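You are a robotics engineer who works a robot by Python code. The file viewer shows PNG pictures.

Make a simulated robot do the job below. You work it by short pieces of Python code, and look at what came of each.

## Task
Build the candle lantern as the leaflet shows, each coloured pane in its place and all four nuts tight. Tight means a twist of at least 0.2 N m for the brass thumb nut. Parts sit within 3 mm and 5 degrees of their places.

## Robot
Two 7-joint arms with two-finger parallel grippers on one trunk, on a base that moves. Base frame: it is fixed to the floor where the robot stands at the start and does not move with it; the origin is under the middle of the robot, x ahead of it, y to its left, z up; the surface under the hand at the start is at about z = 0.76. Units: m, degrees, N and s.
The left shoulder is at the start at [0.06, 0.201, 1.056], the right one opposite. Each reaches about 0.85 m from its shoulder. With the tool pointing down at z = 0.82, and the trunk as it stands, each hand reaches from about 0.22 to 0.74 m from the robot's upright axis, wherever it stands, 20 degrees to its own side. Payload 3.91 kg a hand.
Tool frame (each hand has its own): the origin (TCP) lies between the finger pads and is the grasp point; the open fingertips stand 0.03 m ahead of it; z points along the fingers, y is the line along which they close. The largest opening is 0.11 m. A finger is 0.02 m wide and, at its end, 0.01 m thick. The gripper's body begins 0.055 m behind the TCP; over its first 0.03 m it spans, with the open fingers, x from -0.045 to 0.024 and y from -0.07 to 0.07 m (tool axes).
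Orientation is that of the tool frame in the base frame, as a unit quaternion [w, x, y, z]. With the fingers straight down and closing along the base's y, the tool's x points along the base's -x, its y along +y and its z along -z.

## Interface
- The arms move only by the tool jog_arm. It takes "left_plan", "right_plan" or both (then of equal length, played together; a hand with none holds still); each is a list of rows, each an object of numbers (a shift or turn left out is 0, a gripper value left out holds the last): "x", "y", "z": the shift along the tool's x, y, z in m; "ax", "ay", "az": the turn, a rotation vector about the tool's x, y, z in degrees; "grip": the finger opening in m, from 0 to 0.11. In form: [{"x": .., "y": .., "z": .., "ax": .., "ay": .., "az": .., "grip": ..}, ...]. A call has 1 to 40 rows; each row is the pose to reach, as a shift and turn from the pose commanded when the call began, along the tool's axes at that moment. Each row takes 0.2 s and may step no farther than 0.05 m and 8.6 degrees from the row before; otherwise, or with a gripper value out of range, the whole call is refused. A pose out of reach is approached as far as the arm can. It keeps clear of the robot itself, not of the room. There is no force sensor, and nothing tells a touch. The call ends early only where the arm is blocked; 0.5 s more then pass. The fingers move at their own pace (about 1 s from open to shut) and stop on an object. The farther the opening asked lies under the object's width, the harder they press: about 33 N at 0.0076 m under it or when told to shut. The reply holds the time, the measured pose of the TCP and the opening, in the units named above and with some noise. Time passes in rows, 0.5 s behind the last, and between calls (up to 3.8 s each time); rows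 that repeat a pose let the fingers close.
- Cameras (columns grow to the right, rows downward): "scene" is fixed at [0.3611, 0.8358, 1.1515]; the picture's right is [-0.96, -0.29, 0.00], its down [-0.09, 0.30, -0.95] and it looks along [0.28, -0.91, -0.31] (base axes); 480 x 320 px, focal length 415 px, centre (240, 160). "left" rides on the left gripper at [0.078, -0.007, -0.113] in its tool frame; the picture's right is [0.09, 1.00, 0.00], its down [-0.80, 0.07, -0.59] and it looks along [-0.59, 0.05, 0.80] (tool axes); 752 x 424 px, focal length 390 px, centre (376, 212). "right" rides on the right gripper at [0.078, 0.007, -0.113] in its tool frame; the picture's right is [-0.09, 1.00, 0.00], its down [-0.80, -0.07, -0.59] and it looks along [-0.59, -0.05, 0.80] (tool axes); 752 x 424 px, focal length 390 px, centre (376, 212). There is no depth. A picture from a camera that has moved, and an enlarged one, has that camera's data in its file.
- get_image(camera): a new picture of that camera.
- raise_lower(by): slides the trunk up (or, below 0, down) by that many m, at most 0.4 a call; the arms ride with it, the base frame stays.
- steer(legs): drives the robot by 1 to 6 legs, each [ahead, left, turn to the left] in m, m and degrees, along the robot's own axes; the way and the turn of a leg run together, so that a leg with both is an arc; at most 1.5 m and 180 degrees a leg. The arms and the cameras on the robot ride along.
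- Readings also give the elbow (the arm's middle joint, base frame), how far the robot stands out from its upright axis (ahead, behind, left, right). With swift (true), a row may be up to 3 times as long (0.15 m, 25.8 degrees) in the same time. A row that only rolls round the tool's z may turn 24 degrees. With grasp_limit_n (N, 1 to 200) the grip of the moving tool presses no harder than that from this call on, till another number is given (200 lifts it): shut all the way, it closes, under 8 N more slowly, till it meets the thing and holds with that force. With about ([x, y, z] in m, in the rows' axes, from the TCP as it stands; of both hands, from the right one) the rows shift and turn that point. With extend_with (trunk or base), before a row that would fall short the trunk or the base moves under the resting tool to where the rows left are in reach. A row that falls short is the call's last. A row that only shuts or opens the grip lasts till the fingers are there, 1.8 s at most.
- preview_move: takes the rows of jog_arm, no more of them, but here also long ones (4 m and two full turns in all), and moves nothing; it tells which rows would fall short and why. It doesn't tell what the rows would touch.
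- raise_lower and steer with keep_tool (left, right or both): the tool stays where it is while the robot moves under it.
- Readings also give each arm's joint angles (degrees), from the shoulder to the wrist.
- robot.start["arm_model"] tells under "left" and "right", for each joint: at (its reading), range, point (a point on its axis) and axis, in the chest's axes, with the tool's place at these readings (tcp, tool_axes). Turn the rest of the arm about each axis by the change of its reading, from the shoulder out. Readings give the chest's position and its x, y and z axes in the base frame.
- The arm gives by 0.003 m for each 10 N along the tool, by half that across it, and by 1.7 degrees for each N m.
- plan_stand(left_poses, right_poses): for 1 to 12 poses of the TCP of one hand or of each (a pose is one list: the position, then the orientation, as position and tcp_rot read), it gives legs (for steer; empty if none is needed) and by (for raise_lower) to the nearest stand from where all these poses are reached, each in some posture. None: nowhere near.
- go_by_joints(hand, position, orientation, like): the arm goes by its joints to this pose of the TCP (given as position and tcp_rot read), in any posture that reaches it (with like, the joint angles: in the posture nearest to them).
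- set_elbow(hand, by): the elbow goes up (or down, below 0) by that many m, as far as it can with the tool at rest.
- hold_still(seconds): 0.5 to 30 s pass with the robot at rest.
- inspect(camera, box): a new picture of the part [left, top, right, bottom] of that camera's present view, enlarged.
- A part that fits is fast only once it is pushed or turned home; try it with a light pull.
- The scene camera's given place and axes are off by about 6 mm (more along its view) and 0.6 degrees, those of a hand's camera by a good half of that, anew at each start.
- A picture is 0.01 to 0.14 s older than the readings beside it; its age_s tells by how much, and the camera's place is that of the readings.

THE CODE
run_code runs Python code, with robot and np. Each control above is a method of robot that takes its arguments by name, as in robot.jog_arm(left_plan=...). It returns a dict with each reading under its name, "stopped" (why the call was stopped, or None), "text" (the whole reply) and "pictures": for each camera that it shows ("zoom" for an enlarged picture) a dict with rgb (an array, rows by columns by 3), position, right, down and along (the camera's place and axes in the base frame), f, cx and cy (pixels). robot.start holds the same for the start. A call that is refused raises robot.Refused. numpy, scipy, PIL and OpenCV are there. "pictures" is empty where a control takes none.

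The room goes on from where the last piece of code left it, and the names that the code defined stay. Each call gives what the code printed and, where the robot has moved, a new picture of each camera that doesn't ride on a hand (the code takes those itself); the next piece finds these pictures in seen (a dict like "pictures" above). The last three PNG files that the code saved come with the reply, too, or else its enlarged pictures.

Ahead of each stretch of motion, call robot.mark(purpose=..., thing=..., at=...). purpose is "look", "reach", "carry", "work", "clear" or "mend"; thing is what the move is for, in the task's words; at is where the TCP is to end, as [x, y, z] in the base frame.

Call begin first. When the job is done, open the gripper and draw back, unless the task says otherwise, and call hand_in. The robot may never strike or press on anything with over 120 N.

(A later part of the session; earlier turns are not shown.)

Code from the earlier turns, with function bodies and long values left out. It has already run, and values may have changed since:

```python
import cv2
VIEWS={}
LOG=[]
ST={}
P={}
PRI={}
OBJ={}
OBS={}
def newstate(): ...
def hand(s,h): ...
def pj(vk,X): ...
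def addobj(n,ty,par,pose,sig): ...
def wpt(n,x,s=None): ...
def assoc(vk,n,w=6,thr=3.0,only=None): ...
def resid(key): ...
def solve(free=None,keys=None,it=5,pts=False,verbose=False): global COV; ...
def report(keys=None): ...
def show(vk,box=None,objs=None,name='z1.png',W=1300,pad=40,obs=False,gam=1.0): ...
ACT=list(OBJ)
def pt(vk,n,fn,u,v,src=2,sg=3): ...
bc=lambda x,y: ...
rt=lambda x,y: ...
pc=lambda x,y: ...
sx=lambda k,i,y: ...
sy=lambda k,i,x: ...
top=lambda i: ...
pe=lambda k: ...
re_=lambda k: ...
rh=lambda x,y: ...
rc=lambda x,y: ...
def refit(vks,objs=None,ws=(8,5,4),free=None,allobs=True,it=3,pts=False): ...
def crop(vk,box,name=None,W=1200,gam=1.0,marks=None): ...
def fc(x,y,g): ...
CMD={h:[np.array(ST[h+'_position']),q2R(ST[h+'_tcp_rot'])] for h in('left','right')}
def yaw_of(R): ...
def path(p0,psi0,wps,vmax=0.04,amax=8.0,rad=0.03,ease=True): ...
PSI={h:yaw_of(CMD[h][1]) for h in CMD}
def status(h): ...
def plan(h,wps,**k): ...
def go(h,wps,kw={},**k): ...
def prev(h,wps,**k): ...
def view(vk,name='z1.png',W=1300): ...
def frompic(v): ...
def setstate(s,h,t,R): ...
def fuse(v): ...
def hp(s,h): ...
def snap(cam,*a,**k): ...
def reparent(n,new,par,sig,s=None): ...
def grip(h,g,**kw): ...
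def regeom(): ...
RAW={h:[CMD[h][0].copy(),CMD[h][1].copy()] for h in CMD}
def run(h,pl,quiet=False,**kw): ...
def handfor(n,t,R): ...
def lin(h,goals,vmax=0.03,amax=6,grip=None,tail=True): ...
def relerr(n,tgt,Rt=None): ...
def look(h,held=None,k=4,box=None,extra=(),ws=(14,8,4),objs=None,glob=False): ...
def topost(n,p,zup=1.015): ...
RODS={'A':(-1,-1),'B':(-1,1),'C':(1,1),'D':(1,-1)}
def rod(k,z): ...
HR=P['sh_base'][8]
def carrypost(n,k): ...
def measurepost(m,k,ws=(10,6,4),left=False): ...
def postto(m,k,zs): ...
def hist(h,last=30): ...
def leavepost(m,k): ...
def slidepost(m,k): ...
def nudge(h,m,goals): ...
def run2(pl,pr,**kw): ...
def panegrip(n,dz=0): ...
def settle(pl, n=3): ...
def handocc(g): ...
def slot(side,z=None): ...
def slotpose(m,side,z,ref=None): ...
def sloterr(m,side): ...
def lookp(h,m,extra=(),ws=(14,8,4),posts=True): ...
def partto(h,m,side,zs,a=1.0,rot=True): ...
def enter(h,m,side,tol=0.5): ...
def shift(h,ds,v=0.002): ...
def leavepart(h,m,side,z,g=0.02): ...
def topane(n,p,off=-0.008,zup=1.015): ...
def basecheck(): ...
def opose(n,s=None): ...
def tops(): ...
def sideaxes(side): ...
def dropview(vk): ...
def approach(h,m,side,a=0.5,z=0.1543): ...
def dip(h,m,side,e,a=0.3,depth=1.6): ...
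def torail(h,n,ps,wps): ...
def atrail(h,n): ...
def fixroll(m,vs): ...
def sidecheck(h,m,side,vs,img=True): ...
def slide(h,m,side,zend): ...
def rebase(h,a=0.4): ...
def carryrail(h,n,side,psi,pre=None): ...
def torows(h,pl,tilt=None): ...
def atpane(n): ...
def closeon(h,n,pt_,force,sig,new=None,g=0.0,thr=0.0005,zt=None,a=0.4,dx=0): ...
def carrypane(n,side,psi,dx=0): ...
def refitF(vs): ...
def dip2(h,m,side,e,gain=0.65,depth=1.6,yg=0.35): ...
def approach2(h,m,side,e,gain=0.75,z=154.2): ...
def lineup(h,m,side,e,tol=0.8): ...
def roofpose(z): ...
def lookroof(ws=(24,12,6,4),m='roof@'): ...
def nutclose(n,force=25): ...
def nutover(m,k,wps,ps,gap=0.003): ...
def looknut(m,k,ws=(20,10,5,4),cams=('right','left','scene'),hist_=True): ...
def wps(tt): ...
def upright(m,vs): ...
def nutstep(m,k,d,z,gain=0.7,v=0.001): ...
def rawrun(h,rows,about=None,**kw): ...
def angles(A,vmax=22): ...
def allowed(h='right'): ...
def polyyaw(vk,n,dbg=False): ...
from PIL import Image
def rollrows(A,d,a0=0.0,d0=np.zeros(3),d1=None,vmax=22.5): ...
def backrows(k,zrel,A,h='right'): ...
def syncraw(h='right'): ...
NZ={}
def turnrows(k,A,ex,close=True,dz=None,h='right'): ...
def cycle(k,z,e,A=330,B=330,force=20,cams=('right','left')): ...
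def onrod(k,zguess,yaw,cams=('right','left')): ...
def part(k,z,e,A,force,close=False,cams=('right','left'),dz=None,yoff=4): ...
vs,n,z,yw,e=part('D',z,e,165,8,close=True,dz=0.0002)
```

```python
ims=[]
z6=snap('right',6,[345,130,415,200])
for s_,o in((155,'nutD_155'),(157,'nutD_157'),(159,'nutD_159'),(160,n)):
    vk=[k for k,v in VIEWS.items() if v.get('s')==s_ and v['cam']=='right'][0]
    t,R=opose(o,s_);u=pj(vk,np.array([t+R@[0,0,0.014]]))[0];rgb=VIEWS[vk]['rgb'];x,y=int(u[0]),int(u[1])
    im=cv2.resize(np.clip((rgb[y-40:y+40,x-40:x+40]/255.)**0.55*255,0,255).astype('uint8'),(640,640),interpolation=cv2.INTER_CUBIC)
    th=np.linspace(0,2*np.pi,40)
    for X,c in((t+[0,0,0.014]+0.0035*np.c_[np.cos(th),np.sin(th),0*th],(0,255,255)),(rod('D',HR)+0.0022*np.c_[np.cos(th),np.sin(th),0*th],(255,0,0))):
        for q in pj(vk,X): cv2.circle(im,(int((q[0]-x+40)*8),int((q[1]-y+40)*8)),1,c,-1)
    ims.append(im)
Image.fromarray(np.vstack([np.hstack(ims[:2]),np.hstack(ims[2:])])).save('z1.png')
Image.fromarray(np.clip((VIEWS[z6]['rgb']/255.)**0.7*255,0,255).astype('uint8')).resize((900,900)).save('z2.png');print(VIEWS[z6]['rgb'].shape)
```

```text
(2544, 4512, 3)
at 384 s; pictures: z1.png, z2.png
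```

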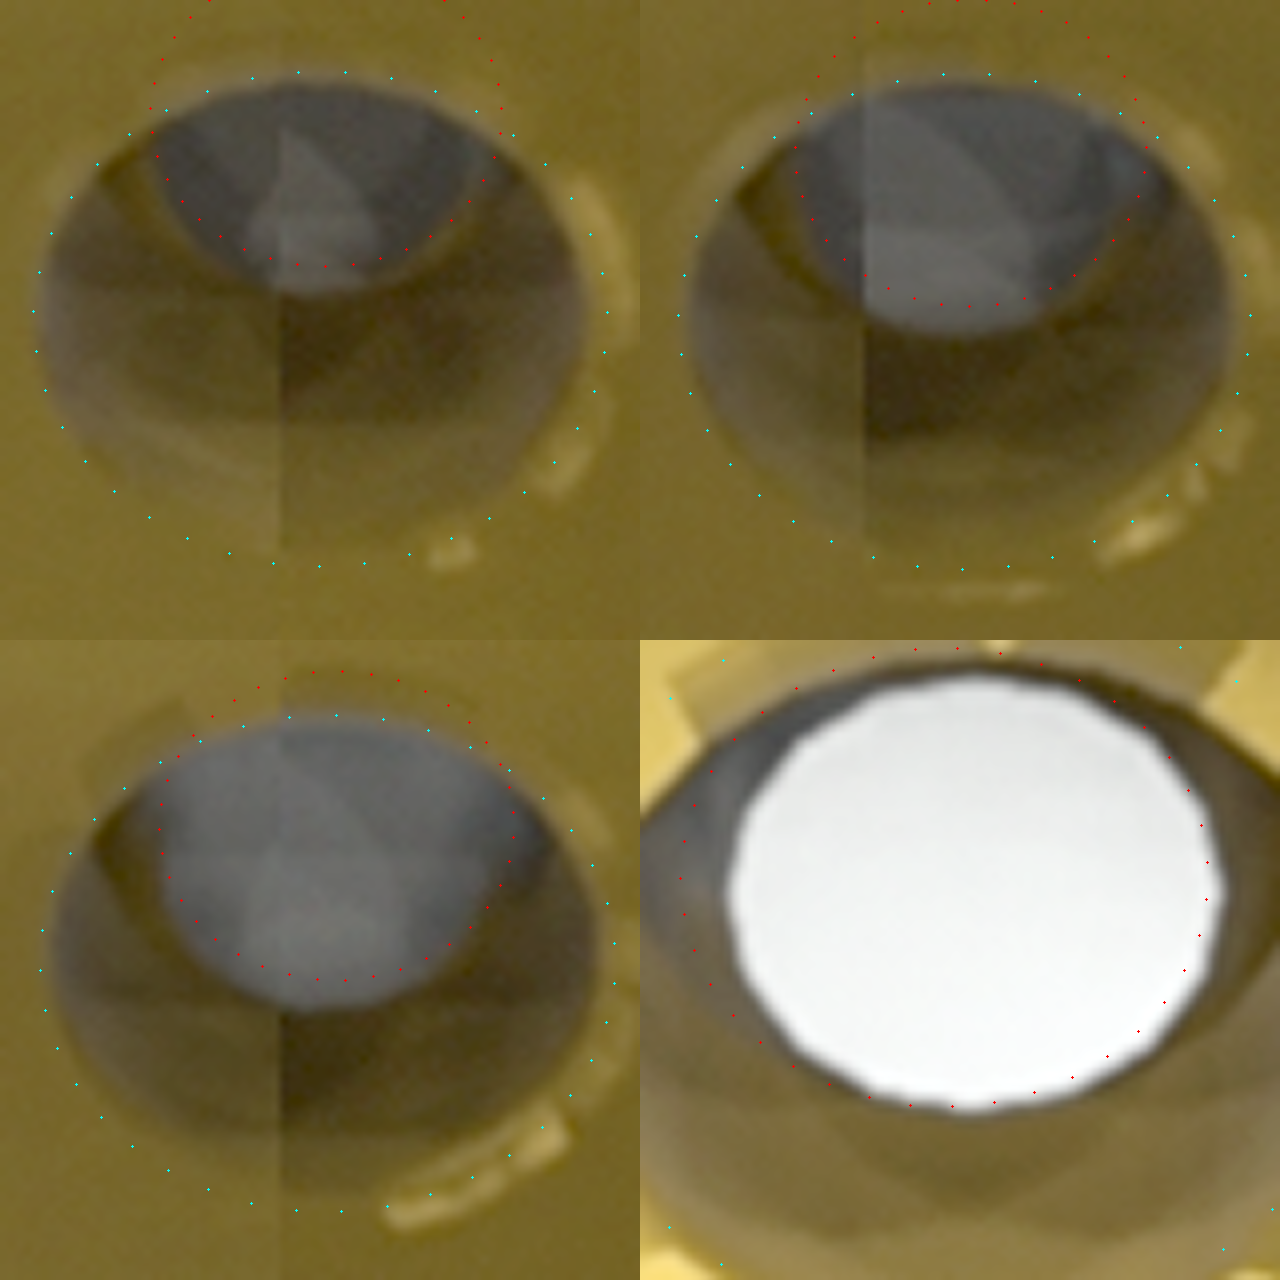

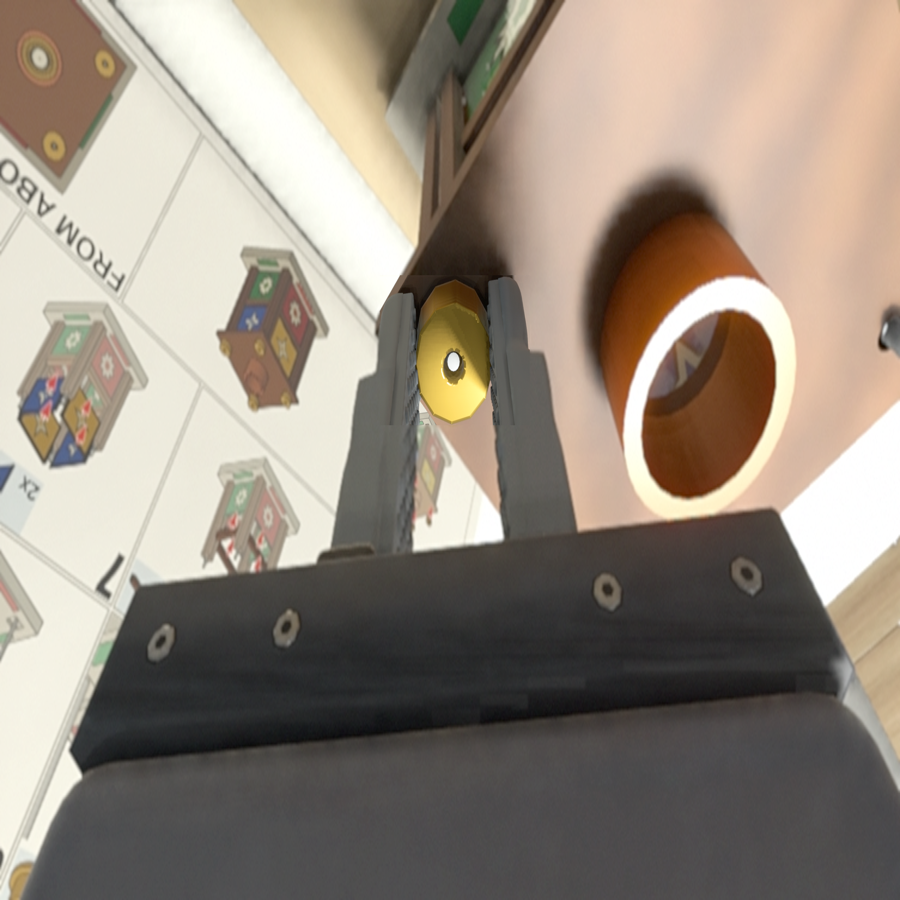

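```python
def bore(vk,o,name='z2.png'):
    s_=VIEWS[vk]['s'];t,R=opose(o,s_);u=pj(vk,np.array([t+R@[0,0,0.014]]))[0];rgb=VIEWS[vk]['rgb'];x,y=int(u[0]),int(u[1])
    im=cv2.resize(np.clip((rgb[y-50:y+50,x-50:x+50]/255.)**0.55*255,0,255).astype('uint8'),(800,800),interpolation=cv2.INTER_CUBIC)
    Image.fromarray(im).save(name)
vs,n,z,yw,e=part('D',-11.8,np.array([-0.001,0,0]),20,8,dz=0.0,yoff=12)
bore(vs[0],n);b,d=basecheck();print(ST)
```

```text
right t 384.7 pos [0.7655 0.0852 0.9847] err mm [ 0.2  0.1 -0.8] rot err [-0.04  0.34  0.24] yaw 11.1 grip 0.0255 q [-9.9, 57.0, 13.8, 71.2, -34.3, 64.2, 16.5]
R261 base:30/0.8 roofF:142/0.7 nutD_161:123/1.7
L261 base:119/0.2 roofF:202/0.3 nutD_161:9/1.7
161 [0.764 0.085 0.985] true-raw [-0.2 -0.3  0.2] [-0.13  0.24  0.36] read-raw [ 0.9 -0.4 -0.5] [0.2168, 0.2233, 1.1385] [0.0024, 0.0002]
nutD_161 z -12.10 xy [-0.11  0.01] yaw-hand -4.1 poly [0.   0.66 2.14] nut in tool mm [-1.3  -0.3  33.99]
base shift [ 0.0151 -0.0903  0.0185  0.0198]
Sb161 base:157/0.4
{'stopped': None, 'time_s': 384.7, 'left_position': [0.7003, 0.4197, 1.1674], 'left_tcp_rot': [0.001, 0.167, 0.986, -0.003], 'left_gripper_width': 0.0163, 'left_joint angles': [3.0, 14.6, 6.6, 90.5, -22.0, 76.9, -1.4], 'left_elbow': [0.4072, 0.5127, 1.4396], 'right_position': [0.7655, 0.0852, 0.9847], 'right_tcp_rot': [-0.003, -0.097, 0.995, 0.0], 'right_gripper_width': 0.0255, 'right_joint angles': [-9.9, 57.0, 13.8, 71.2, -34.3, 64.2, 16.5], 'right_elbow': [0.5184, -0.0445, 1.3244], 'trunk travel left (down, up)': [-0.58, 0.01], 'robot x, y, heading': [0.2128, 0.2221, -8.9], 'stands out': [0.621, 0.287, 0.384, 0.292], 'chest position': [0.2168, 0.2233, 1.1385], 'chest axes': [[0.9877, -0.1561, -0.0023], [0.1561, 0.9877, -0.0005], [0.0024, 0.0002, 1.0]], 'arm_model': {'left':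 {'at': [-9.57, 5.61, 0.4, 98.48, -19.96, 80.76, 14.16], 'range': [[-129.0, 129.0], [-84.0, 118.0], [-147.0, 147.0], [2.0, 152.0], [-164.0, 164.0], [-115.0, 115.0], [-172.0, 172.0]], 'point': [[0.0708, 0.1465, -0.1538], [0.0726, 0.2018, -0.0026], [0.0836, 0.2349, 0.0926], [0.109, 0.3121, 0.3148], [0.2042, 0.288, 0.2966], [0.4064, 0.2367, 0.2579], [0.4048, 0.2367, 0.1879]], 'axis': [[0.0113, 0.3432, 0.9392], [0.1622, 0.9262, -0.3404], [-0.1076, -0.3263, -0.9391], [0.1691, 0.9248, -0.3407], [-0.9531, 0.2415, 0.1824], [0.2446, 0.9696, -0.0055], [0.0228, -0.0001, 0.9998]], 'slides': [False, False, False, False, False, False, False], 'tcp': [0.4017, 0.2367, 0.0529], 'tool_axes': [[-0.9998, 0.0001, 0.0228], [0.0001, 1.0, 0.0001], [-0.0228, 0.0001, -0.9998]]}, 'right': {'at': [22.17, 8.45, -0.88, 93.48, -19.56, 71.57, -17.75], 'range': [[-129.0, 129.0], [-84.0, 118.0], [-147.0, 147.0], [2.0, 152.0], [-164.0, 164.0], [-115.0, 115.0], [-172.0, 172.0]], 'point': [[0.0708, -0.1459, -0.1537], [0.0726, -0.201, -0.0025], [0.0875, -0.2407, 0.0896], [0.1223, -0.3332, 0.3046], [0.2118, -0.3621, 0.271], [0.4019, -0.4235, 0.1996], [0.4003, -0.4235, 0.1297]], 'axis': [[-0.0113, 0.3426, -0.9394], [0.3812, 0.87, 0.3127], [0.147, -0.391, 0.9086], [0.3952, 0.8653, 0.3084], [0.8961, -0.2894, -0.3364], [0.3049, 0.9524, -0.0073], [-0.0226, -0.0004, -0.9998]], 'slides': [False, False, False, False, False, False, False], 'tcp': [0.3973, -0.4236, -0.0053], 'tool_axes': [[-0.9998, 0.0001, 0.0226], [0.0001, 1.0, -0.0004], [-0.0226, -0.0004, -0.9998]]}}, "right joints allow a turn about the tool's z of": [200.0, -200.0], "left joints allow a turn about the tool's z of": [180.0, -180.0]}
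at 385 s; pictures: scene, z1.png, z2.png
```

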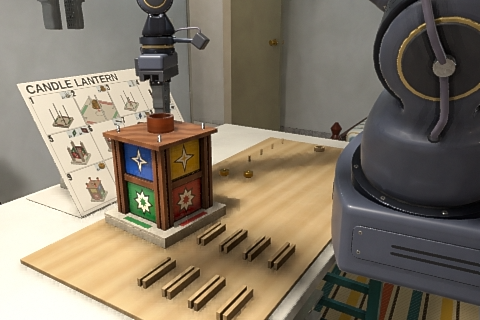

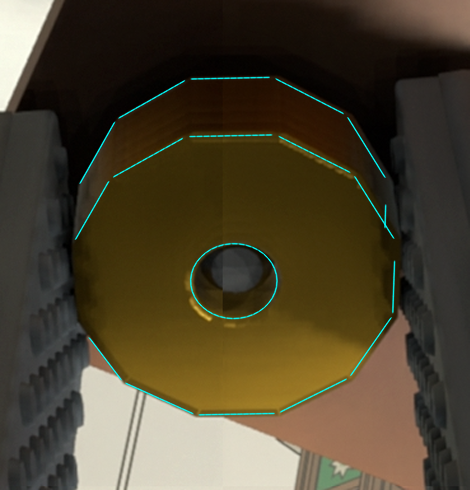

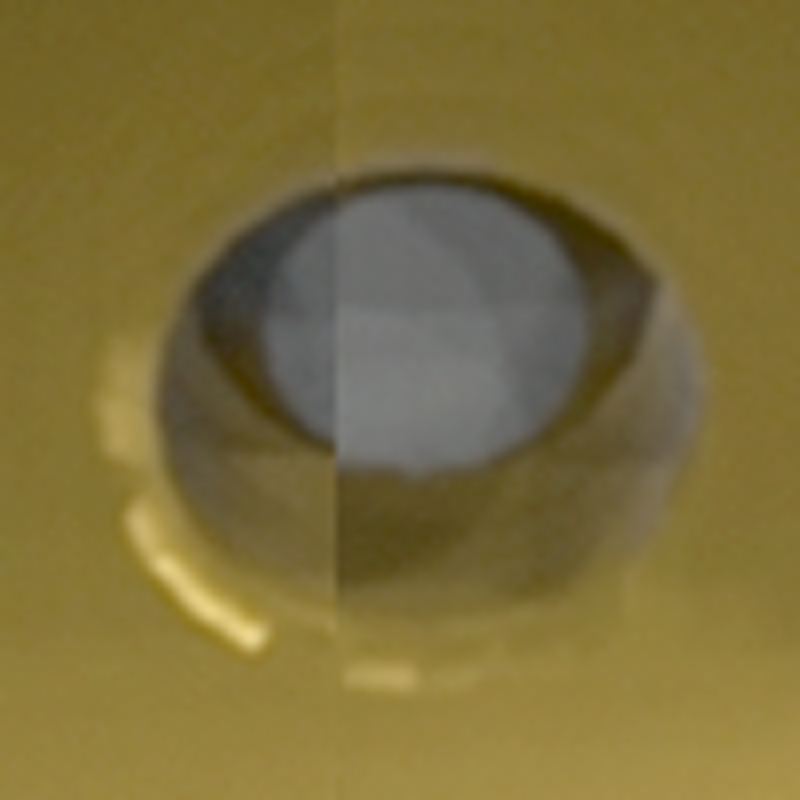

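```python
def tight(k,z,A=24,force=25,ex=-0.0006,yoff=0,cams=('right','left')):
    rows=[dict(grip=0.0)]*2+[dict(az=float(a)) for a in np.linspace(0,A,int(np.ceil(A/8))+1)[1:]]
    r=rawrun('right',rows,about=[ex,0,0],grasp_limit_n=force);syncraw();status('right')
    out=onrod(k,z,PSI['right']+yoff,cams);show(out[0][0],objs=[out[1]],pad=60,name='z1.png',W=700);return out
y0=yw
vs,n,z,yw,e=tight('D',-12,24,25,yoff=8)
print('nut turned',(y0-yw+15)%30-15)
b,d=basecheck()
```

```text
right t 386.1 pos [0.7651 0.0854 0.9845] err mm [-0.2  0.1 -1. ] rot err [0.16 0.44 0.  ] yaw -13.1 grip 0.0242 q [-12.7, 56.6, 8.6, 71.1, -29.5, 62.9, 38.1]
R262 base:8/2.0 roofF:102/0.5 nutD_162:116/1.8
L262 base:119/0.2 roofF:197/0.4 nutD_162:14/0.8
162 [0.764 0.086 0.985] true-raw [-0.5 -0.  -0.1] [0.07 0.4  0.12] read-raw [ 0.5 -0.4 -0.7] [0.2168, 0.2234, 1.1385] [0.0023, 0.0002]
nutD_162 z -12.48 xy [-0.1   0.03] yaw-hand -13.7 poly [0.5  0.66 2.22] nut in tool mm [-1.88 -0.23 34.01]
nut turned 3.871494904574476
base shift [-0.029  -0.009   0.0674  0.0229]
Sb162 base:157/0.4
at 386 s; pictures: scene, z1.png
```

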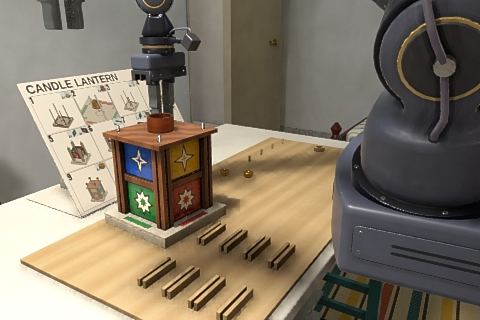

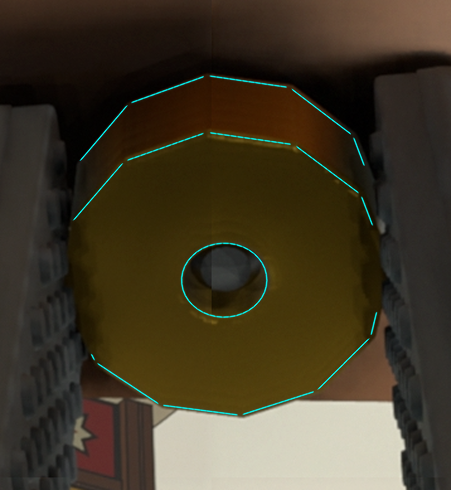

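```python
y0=yw
vs,n,z,yw,e=tight('D',-12,24,40,yoff=8)
print('nut turned',(y0-yw+15)%30-15)
b,d=basecheck();bore(vs[0],n)
```

```text
right t 387.4 pos [0.7649 0.085  0.9845] err mm [-0.5 -0.6 -1. ] rot err [0.18 0.18 0.85] yaw -36.3 grip 0.0232 q [-14.6, 56.5, 5.0, 71.3, -26.4, 61.4, 59.4]
R263 base:7/2.5 roofF:69/0.4 nutD_163:110/1.6
L263 base:118/0.2 roofF:193/0.3 nutD_163:29/0.5
163 [0.764 0.086 0.985] true-raw [-0.6  0.3 -0.2] [0.17 0.19 0.99] read-raw [ 0.2 -1.1 -0.7] [0.216, 0.2251, 1.1416] [0.0022, 0.0004]
nutD_163 z -12.43 xy [-0.1 -0. ] yaw-hand -5.6 poly [0.5  1.57 2.29] nut in tool mm [-2.01 -0.09 33.88]
nut turned 14.998648598392919
base shift [-0.041   0.0067  0.0759  0.0176]
Sb163 base:157/0.4
at 387 s; pictures: scene, z1.png, z2.png
```

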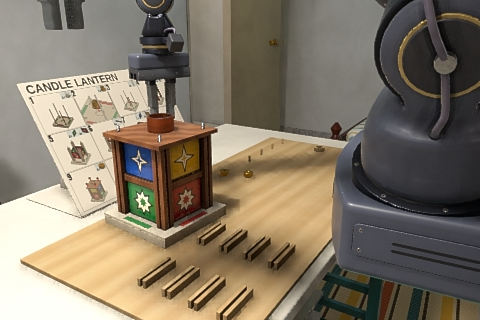

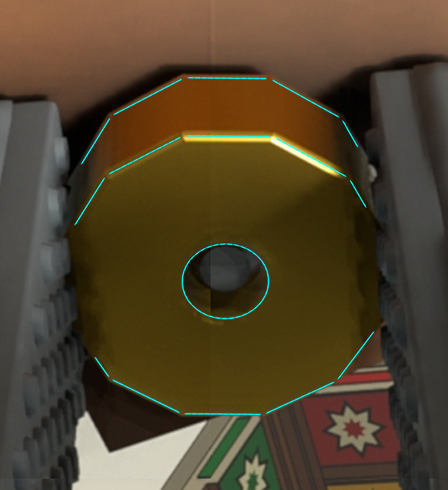

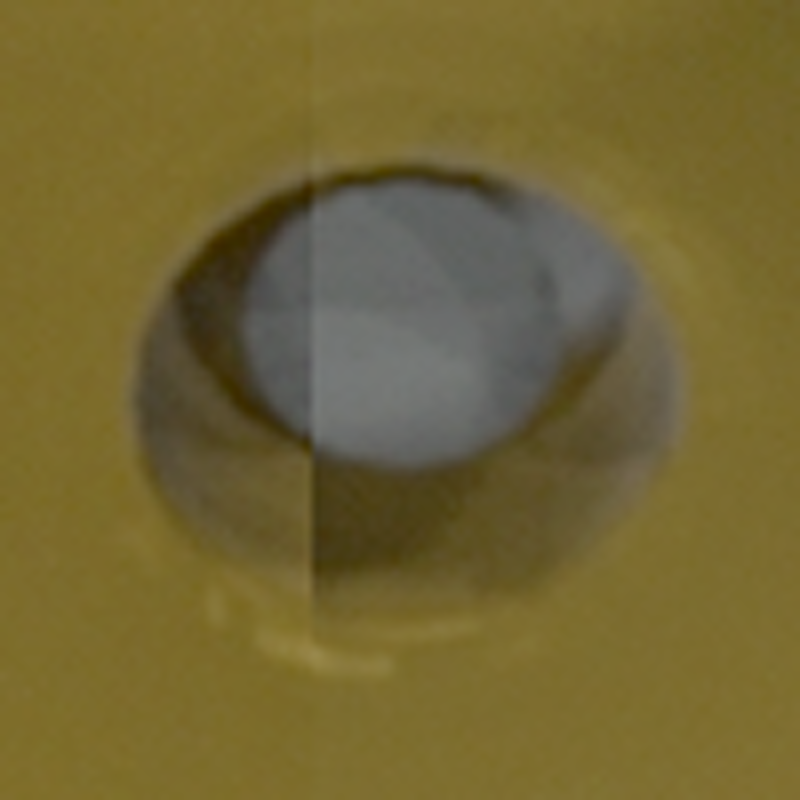

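```python
DONE={'D':(n,yw)}
def release(k,up=0.03):
    p,R=CMD['right'];robot.mark(purpose='clear',thing='brass thumb nut',at=list(p+[0,0,up]))
    rows=[dict(grip=0.035)]+[dict(z=-up*u) for u in(0.25,0.7,1.0)]
    rawrun('right',rows,grasp_limit_n=200);syncraw();status('right')
def reachnut(nn,ps,via):
    o=opose(nn)[0];g=o+[0,0,0.0333];robot.mark(purpose='reach',thing='brass thumb nut',at=list(g))
    pl=plan('right',via(g)+[(g+[0,0,0.012],ps,0.035)],rad=0.06)+[(g+[0,0,dz],ps,0.035) for dz in(0.006,0.0025,0.0008,0)]
    r=robot.preview_move(right_plan=torows('right',pl[:40]));assert 'every row is in reach' in r['text'],r['text']
    print(len(pl));run('right',pl)
    vs=look('right');hist('right',1);s=newstate();th,Rh=hand(s,'right');print('nut in tool',Rh.T@(opose(nn)[0]-th)*1e3,polyyaw(vs[0],nn))
    show(vs[0],objs=[nn],pad=80,name='z1.png',W=700);return vs
release('D')
vs=reachnut('nutA',72,lambda g:[([0.74,-0.02,1.025],0,0.035),([g[0],g[1],0.93],55,0.035),(g+[0,0,0.05],72,0.035)])
```

```text
right t 388.9 pos [0.7656 0.0854 1.0147] err mm [ 0.2 -0.2 -0.8] rot err [0.14 0.43 0.38] yaw -36.7 grip 0.0352 q [-15.6, 54.2, 5.2, 69.8, -25.3, 65.4, 59.3]
21
right t 394.0 pos [ 0.7042 -0.1125  0.8012] err mm [-1.1  0.6  0. ] rot err [0.19 0.13 0.02] yaw 72.0 grip 0.0352 q [21.8, 65.4, 16.5, 80.2, -54.0, 43.8, -53.5]
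R265 nutA:171/1.1 nutB:149/1.3
hand corr [ 0.6002 -0.2176  0.4241  0.0417  0.0088  0.0863] true-cmd [-0.17  0.17  0.77] [0.29 0.16 0.14]
165 [ 0.705 -0.113  0.802] true-raw [ 0.5 -0.3  1.1] [0.29 0.16 0.14] read-raw [-0.4  0.1  0.3] [0.2168, 0.2236, 1.1393] [0.0022, -0.0004]
nut in tool [ 0.247  -0.3636 34.073 ] (np.float64(0.5), np.float64(0.44), np.float64(2.03))
at 394 s; pictures: scene, z1.png
```

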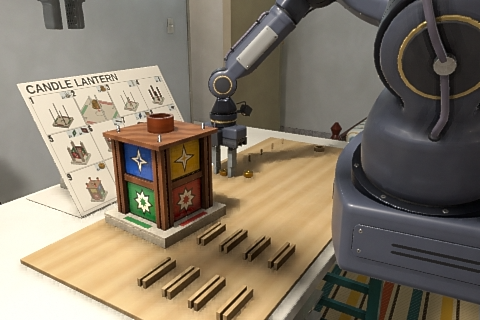

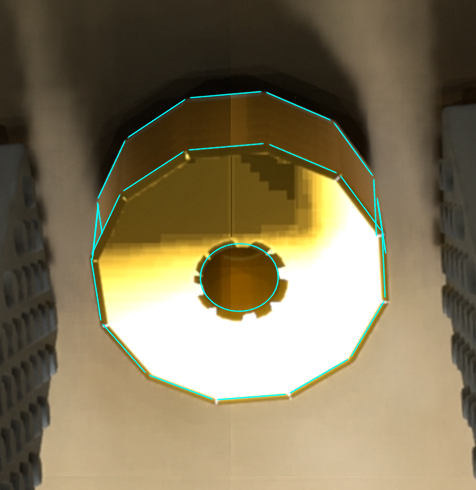

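```python
m=nutclose('nutA',force=40)
vs=look('right',m,ws=(10,6,4));upright(m,vs)
print(robot.preview_move(right_plan=torows('right',plan('right',[([0.70,-0.1,1.0],120,None),([0.685,0.1,1.035],170,None),(rod('B',HR+0.05),200,None)])))['text'][:300])
nutover(m,'B',lambda t:plan('right',[([0.705,-0.108,0.86],80,None),([0.70,-0.05,1.03],125,None),([0.685,0.12,1.035],175,None),(t+[0,0,0.032],198,None),(t+[0,0,0.009],198,None)],rad=0.06),198)
print(allowed())
vs,d=looknut(m,'B')
show(vs[0],objs=[m,'base'],box=None,name='z1.png',W=900) if 0 else None
show(vs[1],objs=[m],pad=60,name='z1.png',W=700);show(vs[2],objs=[m],pad=60,name='z2.png',W=700)
```

```text
right t 395.4 pos [ 0.7041 -0.113   0.8008] err mm [-1.2  0.  -0.4] rot err [ 0.02  0.04 -0.1 ] yaw 72.0 grip 0.024 q [21.9, 65.5, 16.5, 80.1, -53.9, 43.8, -53.6]
R266 nutB:145/1.8 nutA@:114/0.6
hand corr [ 0.8439 -0.492   1.3644 -0.0024  0.0244  0.0025] true-cmd [-0.18 -0.85  0.63] [ 0.01  0.06 -0.05]
nutA@ [  0.0423  -0.0881 -33.4776   0.3845   0.0123   0.745 ]
nutA@ [  0.2947  -0.0657 -33.7407   0.1878  -0.0099   0.0387]
every row is in reach
right t 401.1 pos [0.6977 0.2252 1.    ] err mm [-0.4 -0.1  0.2] rot err [-0.02  0.11 -0.17] yaw -162.2 grip 0.024 q [-8.6, 65.9, 45.4, 78.6, -59.5, 75.3, -138.2]
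[360.0, -40.0]
R267 base:19/0.6 nutB:58/0.8 postB:14/0.6 roofF:137/0.6 nutD_163:16/1.9 nutA@:114/1.1
L267 base:103/0.2 postC:28/0.5 postB:41/0.4 postA:27/0.6 rail1F:33/1.0 rail2F:30/2.0 roofF:56/0.5
S267 roofF:20/0.7 nutA@:12/0.9
nutA@ [ -0.3283  -0.0249 -32.2583   0.1777  -0.004    0.1236]
167 [0.697 0.225 1.   ] true-raw [-0.3 -0.2  1.2] [ 0.18  0.18 -0.  ] read-raw [ 0.1 -0.5  1.2] [0.2163, 0.2237, 1.1403] [0.0022, 0.0004]
nutA@ off mm (base axes) [-0.58  0.08  4.24] lean deg [-0.1  0. ] yaw rel 37.30
Traceback (most recent call last):
  File "code143", line 8, in <module>
    show(vs[1],objs=[m],pad=60,name='z1.png',W=700);show(vs[2],objs=[m],pad=60,name='z2.png',W=700)
    ~~~~^^^^^^^^^^^^^^^^^^^^^^^^^^^^^^^^^^^^^^^^^^^
ValueError: zero-size array to reduction operation minimum which has no identity
at 401 s; pictures: scene, 2360_zoom.png, 2361_zoom.png, 2364_zoom.png
```

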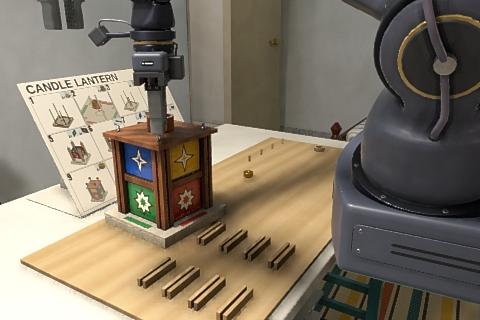

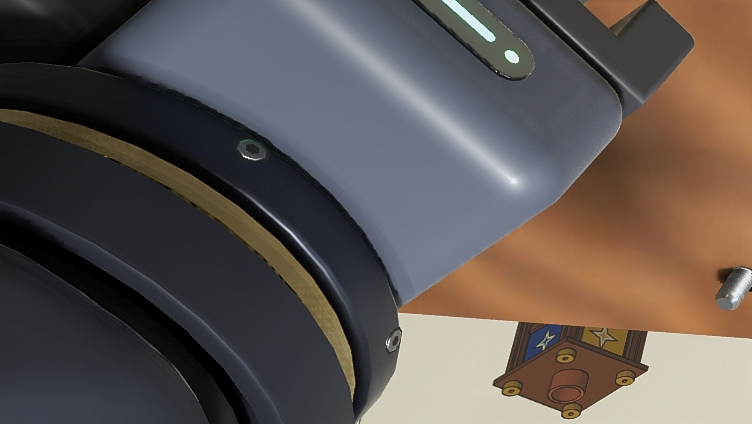

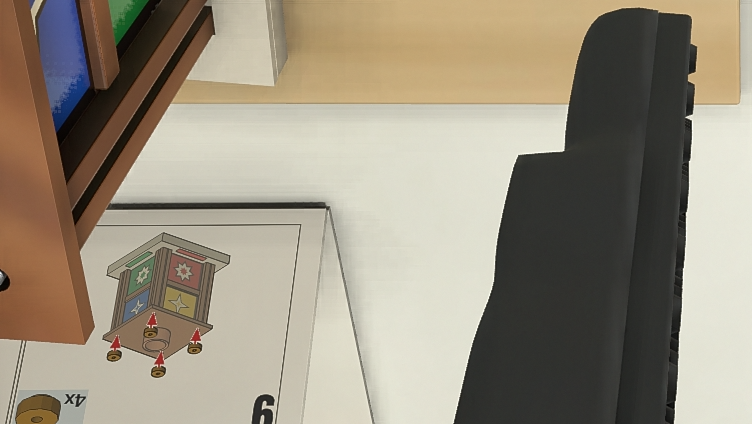

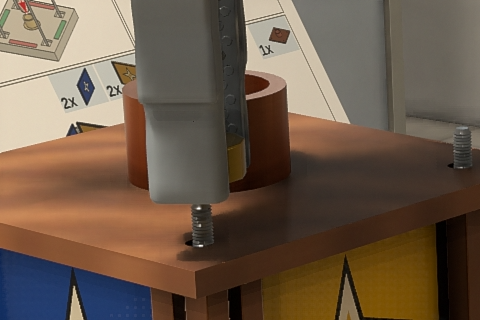

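```python
P[m][:3]=[0.0,0.0,-0.033];PRI[m][0][:3]=P[m][:3];PRI[m][1][:3]=[0.0003,0.0002,0.0004]
d=relerr(m,rod('B',HR))
nutstep(m,'B',d,-2.5,gain=0.8,v=0.0015)
vs,d=looknut(m,'B',ws=(10,5,4),cams=('right','left'))
sv=snap('scene',6,[140,105,180,150]);show(sv,box=[140,105,180,150],objs=[m],name='z1.png',W=700);show(vs[0],objs=[m],pad=60,name='z2.png',W=700)
```

```text
nutA@ off mm (base axes) [-0.83 -0.13  3.5 ] lean deg [-0.1  0. ] yaw rel 37.30
right t 402.4 pos [0.6969 0.2254 0.9928] err mm [-1.8  0.2 -1. ] rot err [-0.04  0.23 -0.17] yaw -162.2 grip 0.023 q [-8.6, 66.6, 45.0, 78.4, -59.9, 74.7, -138.2]
R268 base:21/0.3 nutB:57/0.9 postB:15/0.6 roofF:133/0.5 nutD_163:10/2.7 nutA@:87/2.2
L268 base:106/0.2 postC:28/0.5 postB:41/0.4 postA:27/0.6 rail1F:33/1.0 rail2F:30/2.0 roofF:54/0.7
nutA@ [ -0.3102  -0.0113 -32.1426   0.3098   0.0183   0.1291]
168 [0.699 0.226 0.994] true-raw [0.3 0.4 0.7] [ 0.17  0.22 -0.01] read-raw [-1.4 -0.2 -0. ] [0.2163, 0.2237, 1.1403] [0.0023, 0.0004]
nutA@ off mm (base axes) [ 0.41  0.95 -2.1 ] lean deg [-0.09  0.04] yaw rel 37.42
at 402 s; pictures: scene, z1.png, z2.png
```

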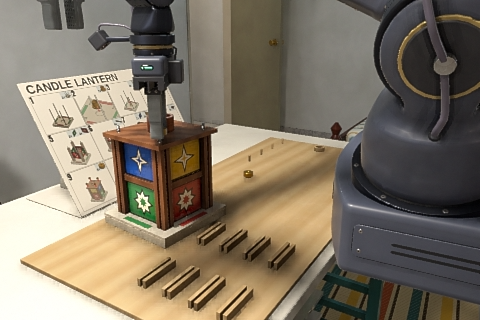

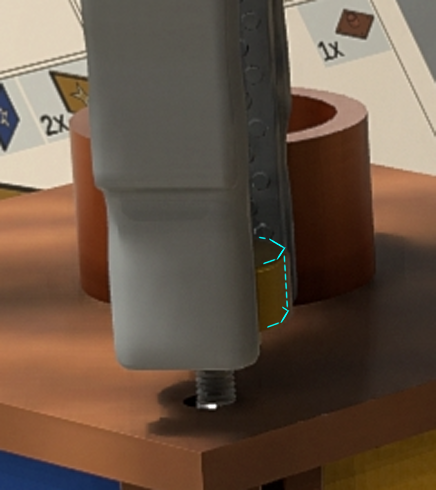

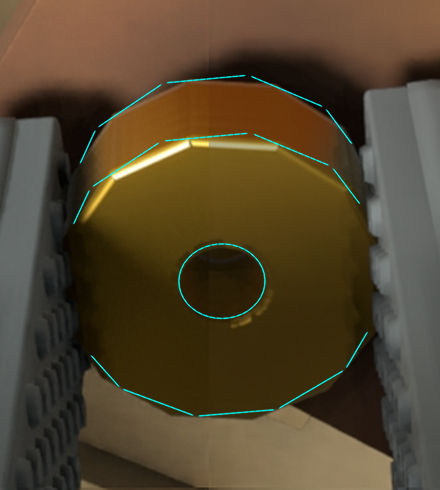

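```python
print(hand(150,'right')[0],hand(151,'right')[0],hand(newstate(),'right')[0],RAW['right'][0])
for A in(345,360,375,390):
    print(A,robot.preview_move(right_plan=[dict(z=0.005)]+[dict(z=0.005,az=float(a)) for a in angles(A)])['text'][:330])
print(robot.preview_move(right_plan=[dict(az=float(a)) for a in angles(-35)])['text'][:330])
Image.fromarray(np.asarray(seen['scene']['rgb']).astype('uint8')).save('z1.png')
```

```text
[0.7647 0.0851 0.9887] [0.7647 0.0851 0.9887] [0.6985 0.226  0.9935] [0.6983 0.2256 0.9928]
345 every row is in reach
360 every row is in reach
375 every row is in reach
390 right hand would fall short: row 20 (row 20: joint 7 at its end (1 is at the shoulder); short by 0.0 m and 3.0 degrees; another posture of the arm reaches the last pose; with extend_with the robot looks for a place from which the rows are in reach)
every row is in reach
at 402 s; pictures: scene, z1.png
```

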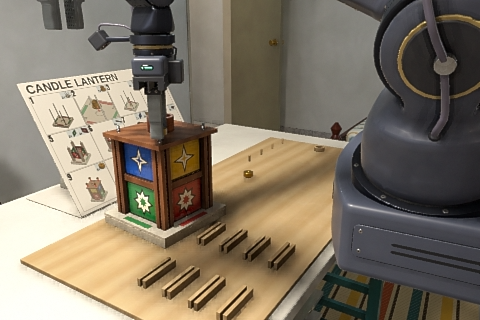

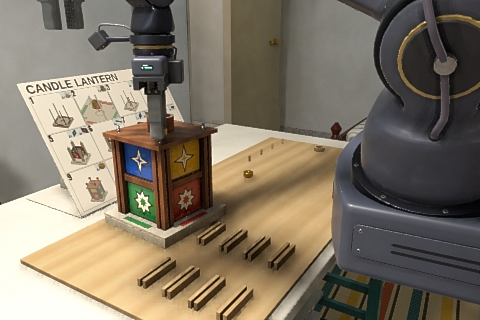

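```python
TR=np.array([0.0001,0.0,0.0006])
def first(k,ex,A=360,B=390,zraw=0.9870):
    about=np.array([ex,0,0]);h='right';c=RAW[h][0]+RAW[h][1]@about;t=rod(k,0)-TR;dw=np.r_[(t-c)[:2],zraw-RAW[h][0][2]];d=RAW[h][1].T@dw;print(d*1e3)
    f=lambda v:dict(x=float(v[0]),y=float(v[1]),z=float(v[2]))
    rows=[f(d*u) for u in(0.3,0.6,0.85)]+rollrows(A,d,d1=d+[0,0,0.0002])
    robot.mark(purpose='work',thing='brass thumb nut',at=list(rod(k,HR+0.0245)))
    r=rawrun(h,rows,about=about);syncraw();status(h);return r
r=first('B',-0.0006)
vs,n,z,yw,e=onrod('B',-8,PSI['right'],cams=('right','left'));bore(vs[0],n);show(vs[0],objs=[n],pad=60,name='z1.png',W=700);print(allowed())
```

```text
[0.2301 0.1855 5.8239]
right t 407.1 pos [0.6978 0.2247 0.9862] err mm [-0.8 -0.8 -1.2] rot err [0.09 0.48 0.18] yaw -161.9 grip 0.0232 q [-56.4, 64.8, -38.9, 78.6, 21.5, 57.3, 172.7]
R269 base:21/0.5 roofF:133/0.7 nutB_169:105/0.7
L269 base:106/0.2 roofF:48/0.7
169 [0.698 0.226 0.987] true-raw [-0.4  0.2  0.4] [0.02 0.25 0.14] read-raw [-0.7 -0.8 -0.6] [0.2159, 0.2242, 1.1403] [0.002, 0.0009]
nutB_169 z -8.29 xy [-0.05  0.11] yaw-hand -7.8 poly [0.5  0.67 2.14] nut in tool mm [-0.03  0.11 32.03]
[20.0, -360.0]
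at 407 s; pictures: scene, z2.png, z1.png
```

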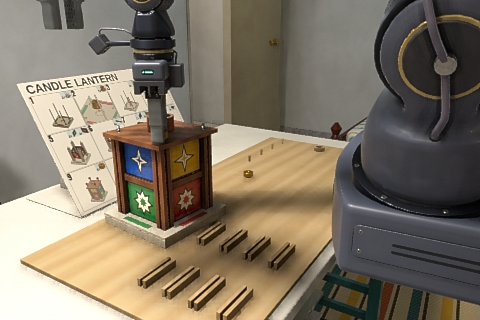

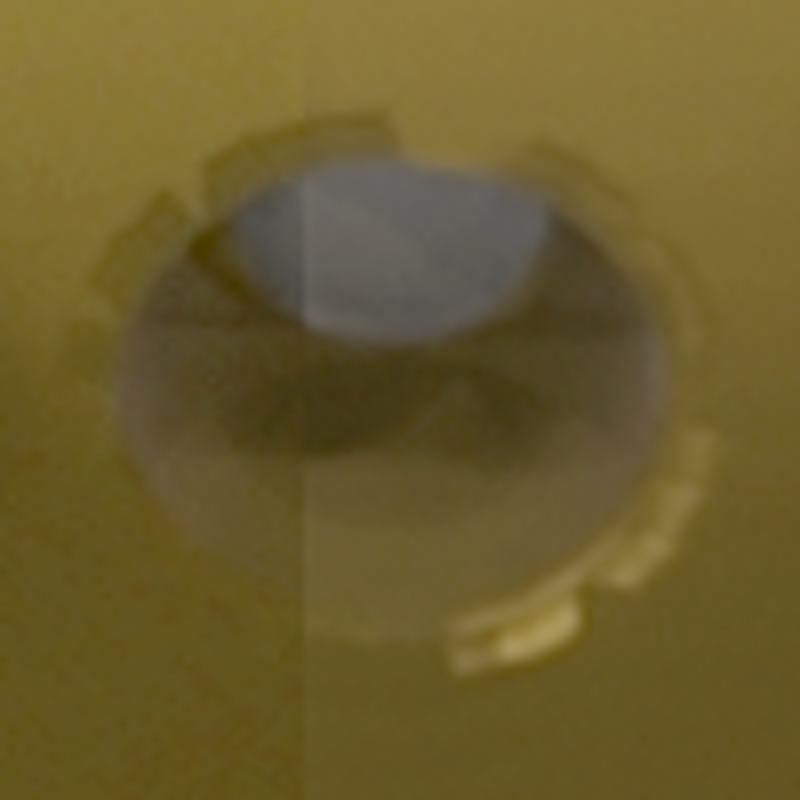

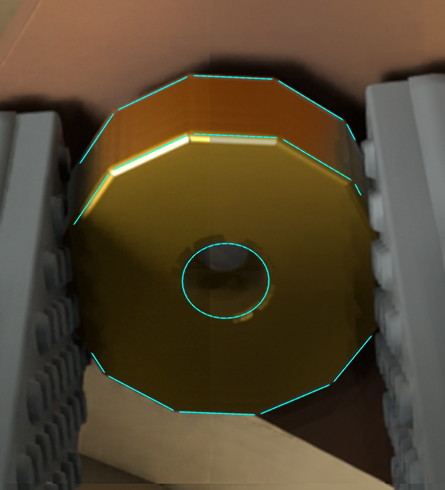

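```python
def back(k,z,B,cams=('right','left'),yaw=None):
    rows,d=backrows(k,z,B);pv=robot.preview_move(right_plan=rows)['text'];assert 'every row is in reach' in pv,pv
    r=rawrun('right',rows);syncraw();status('right')
    out=onrod(k,z,PSI['right'] if yaw is None else yaw,cams);show(out[0][0],objs=[out[1]],pad=60,name='z1.png',W=600);bore(out[0][0],out[1]);return out
def fwd(k,z,e,A,force=20):
    rows,about,d=turnrows(k,A,e[0]*0.4,dz=A/360*0.001)
    pv=robot.preview_move(right_plan=rows)['text'];assert 'every row is in reach' in pv,pv
    robot.mark(purpose='work',thing='brass thumb nut',at=list(rod(k,HR+z/1000-A/360*0.001+0.0328)))
    r=rawrun('right',rows,about=about,grasp_limit_n=force);syncraw();status('right');assert not r.get('stopped');return z-A/360
TR=np.array([0.0,0.0,0.0005])
vs,n,z,yw,e=back('B',-8.3,384,yaw=yw)
```

```text
right t 411.9 pos [0.6971 0.2237 0.9884] err mm [-1.  -1.6  0.4] rot err [0.11 0.23 0.07] yaw -138.1 grip 0.0311 q [-11.3, 64.7, 39.0, 78.8, -55.6, 70.9, -164.0]
R270 base:13/3.6 roofF:22/1.0 nutB_170:112/1.7
L270 base:100/0.2 roofF:40/0.6 nutB_170:23/0.9
170 [0.697 0.225 0.989] true-raw [-0.8 -0.7  1.1] [0.08 0.17 0.11] read-raw [-1.  -1.6  0.9] [0.2168, 0.2259, 1.14] [0.0022, 0.0005]
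nutB_170 z -7.08 xy [-0.01  0.01] yaw-hand -1.8 poly [-1.    1.03  2.44] nut in tool mm [ 1.16 -0.12 32.2 ]
at 412 s; pictures: scene, z1.png, z2.png
```

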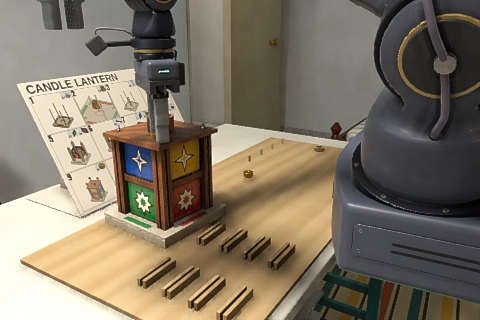

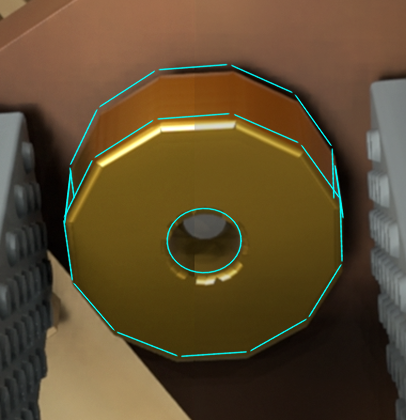

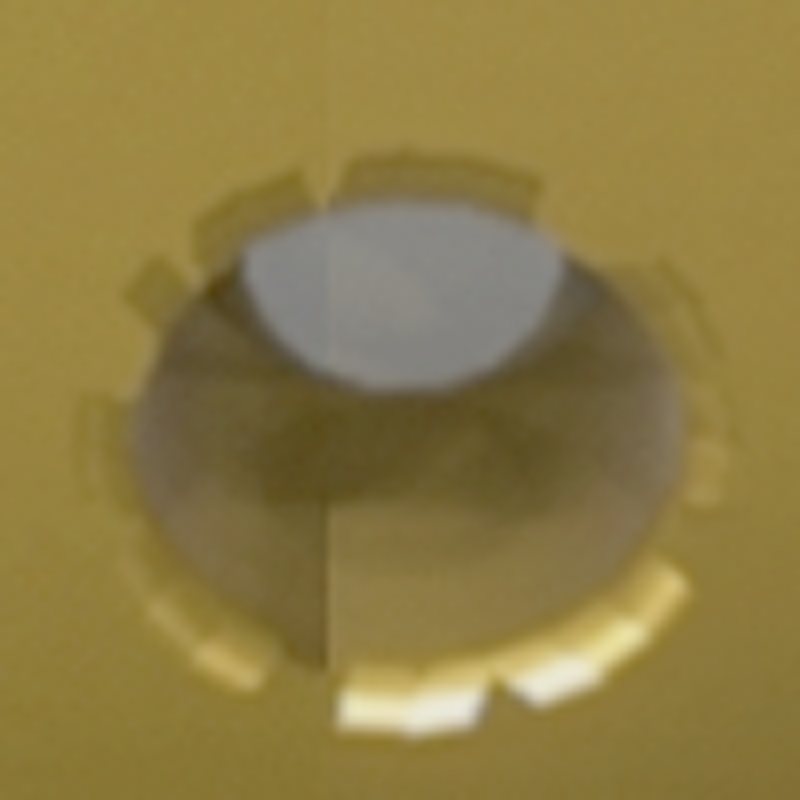

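```python
z=fwd('B',-8.3,np.zeros(3),375)
vs,n,z_,yw,e=back('B',z,375,yaw=PSI['right'])
```

```text
right t 416.5 pos [0.6979 0.2269 0.9865] err mm [-0.2  1.6 -0.5] rot err [0.35 0.3  0.2 ] yaw -152.9 grip 0.0254 q [-56.5, 64.8, -39.2, 78.8, 22.1, 57.0, 163.1]
right t 421.1 pos [0.6981 0.227  0.9867] err mm [ 0.   1.7 -0.3] rot err [0.15 0.12 0.32] yaw -137.8 grip 0.031 q [-11.3, 64.9, 39.1, 78.6, -55.7, 71.0, -164.1]
R272 base:24/0.1 roofF:93/0.5 nutB_172:175/0.8
L272 base:100/0.2 roofF:37/0.5 nutB_172:20/0.7
172 [0.698 0.226 0.987] true-raw [0.3 0.4 0.3] [0.08 0.09 0.33] read-raw [0.  1.7 0.2] [0.2164, 0.2243, 1.1397] [0.0022, 0.0004]
nutB_172 z -9.32 xy [-0.07  0.11] yaw-hand 14.1 poly [0.5  1.62 2.13] nut in tool mm [-0.4  -0.18 32.62]
at 421 s; pictures: scene, z1.png, z2.png
```

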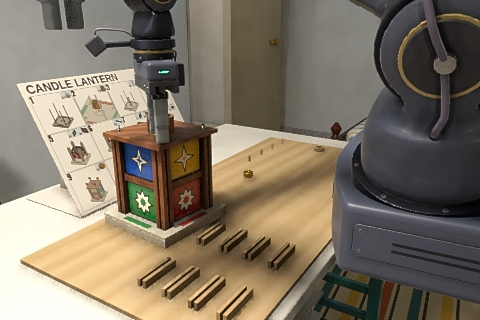

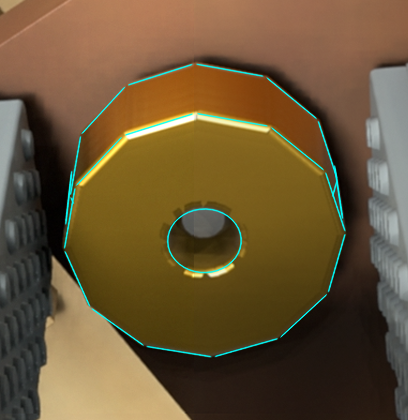

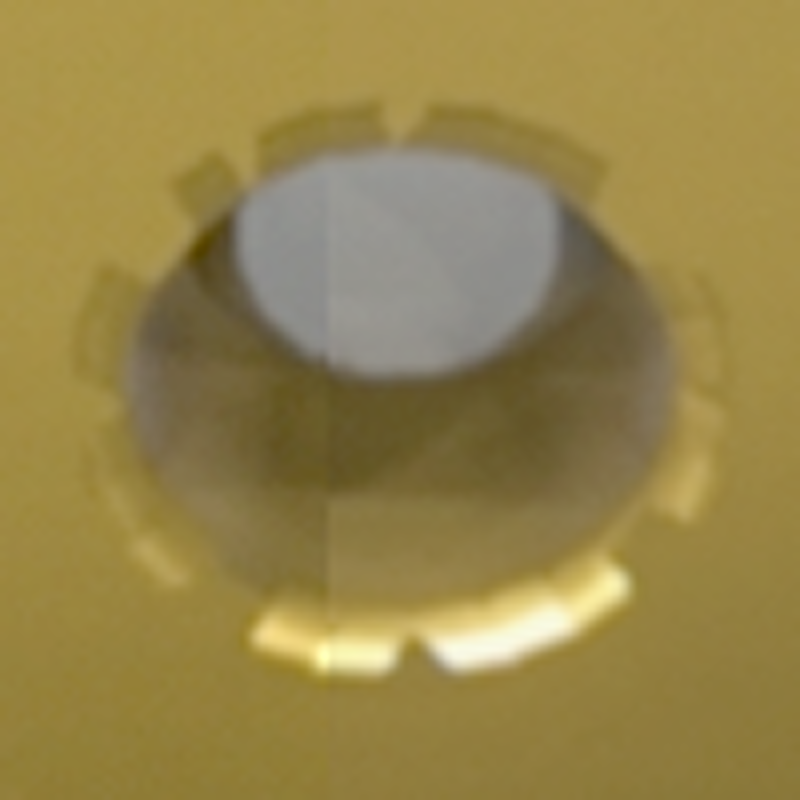

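```python
TR=np.array([0.0,0.0,0.0004])
z=fwd('B',z_,e,375)
vs,n,z,yw,e=back('B',z,375,yaw=yw-375)
```

```text
right t 426.0 pos [0.6984 0.226  0.9868] err mm [0.2 0.6 1. ] rot err [ 0.29  0.05 -0.16] yaw -153.3 grip 0.0236 q [-56.9, 65.1, -39.9, 78.9, 22.8, 56.9, 163.1]
right t 430.6 pos [0.6979 0.2259 0.9867] err mm [-0.2  0.6  0.8] rot err [-0.14  0.25  0.58] yaw -137.5 grip 0.0315 q [-11.7, 64.9, 38.4, 78.6, -55.3, 70.7, -164.5]
R274 base:24/0.2 roofF:90/0.5 nutB_174:174/0.9
L274 base:100/0.2 roofF:38/0.4 nutB_174:20/0.7
174 [0.698 0.226 0.985] true-raw [ 0.1  0.4 -0.3] [-0.08  0.17  0.54] read-raw [-0.2  0.6  1.2] [0.2159, 0.2233, 1.1392] [0.0022, 0.0004]
nutB_174 z -10.36 xy [-0.07  0.13] yaw-hand -6.7 poly [0.   1.54 2.58] nut in tool mm [-0.12  0.01 32.05]
at 431 s; pictures: scene, z1.png, z2.png
```

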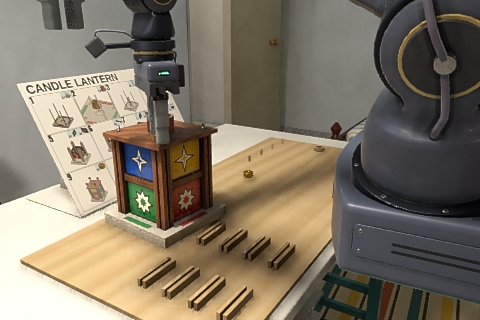

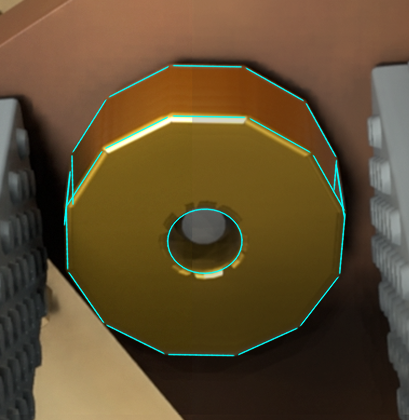

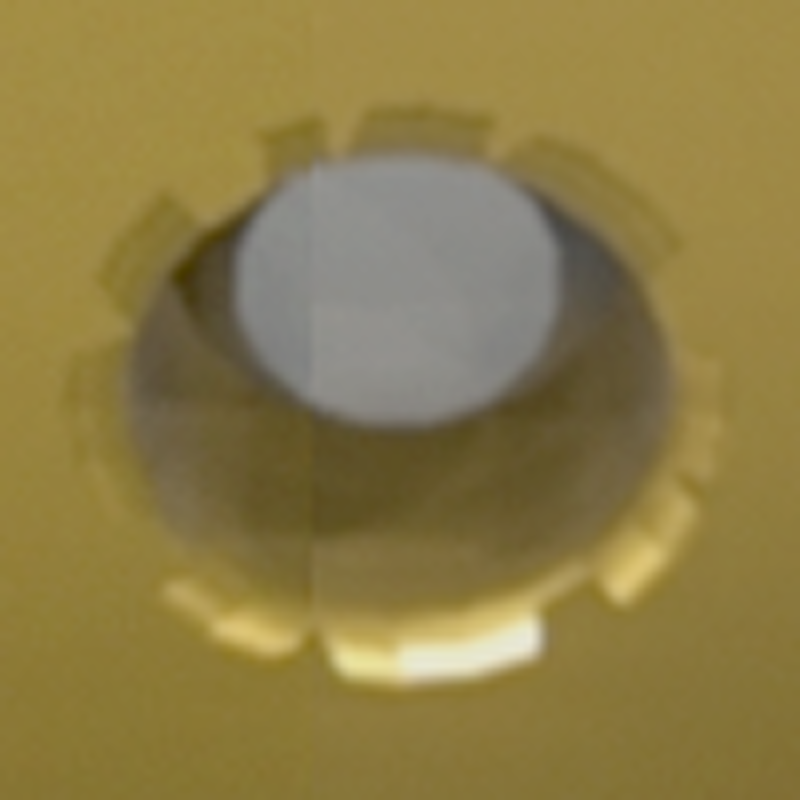

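```python
y0=yw;z=fwd('B',z,e,305,force=8)
vs,n,z,yw,e=onrod('B',-11.3,y0-305);bore(vs[0],n);show(vs[0],objs=[n],pad=60,name='z1.png',W=600)
print('slip mod 30',(yw-(y0-305))%30)
```

```text
right t 435.0 pos [0.6984 0.225  0.9839] err mm [ 0.3 -0.3 -1.2] rot err [0.02 0.06 0.02] yaw -83.1 grip 0.0237 q [-48.0, 60.2, -23.6, 79.1, 4.4, 54.5, 105.0]
R275 base:124/0.3 roofF:42/0.4 nutB_175:114/0.7
L275 base:90/0.2 roofF:30/0.3 nutB_175:44/0.6
175 [0.698 0.225 0.984] true-raw [-0.   0.  -0.4] [0.17 0.11 0.04] read-raw [ 0.3 -0.3 -0.8] [0.2171, 0.2247, 1.1382] [0.0023, 0.0007]
nutB_175 z -11.84 xy [-0.04  0.05] yaw-hand 8.0 poly [0.   1.03 2.03] nut in tool mm [ 0.04 -0.03 32.61]
slip mod 30 14.221156072437111
at 435 s; pictures: scene, z2.png, z1.png
```

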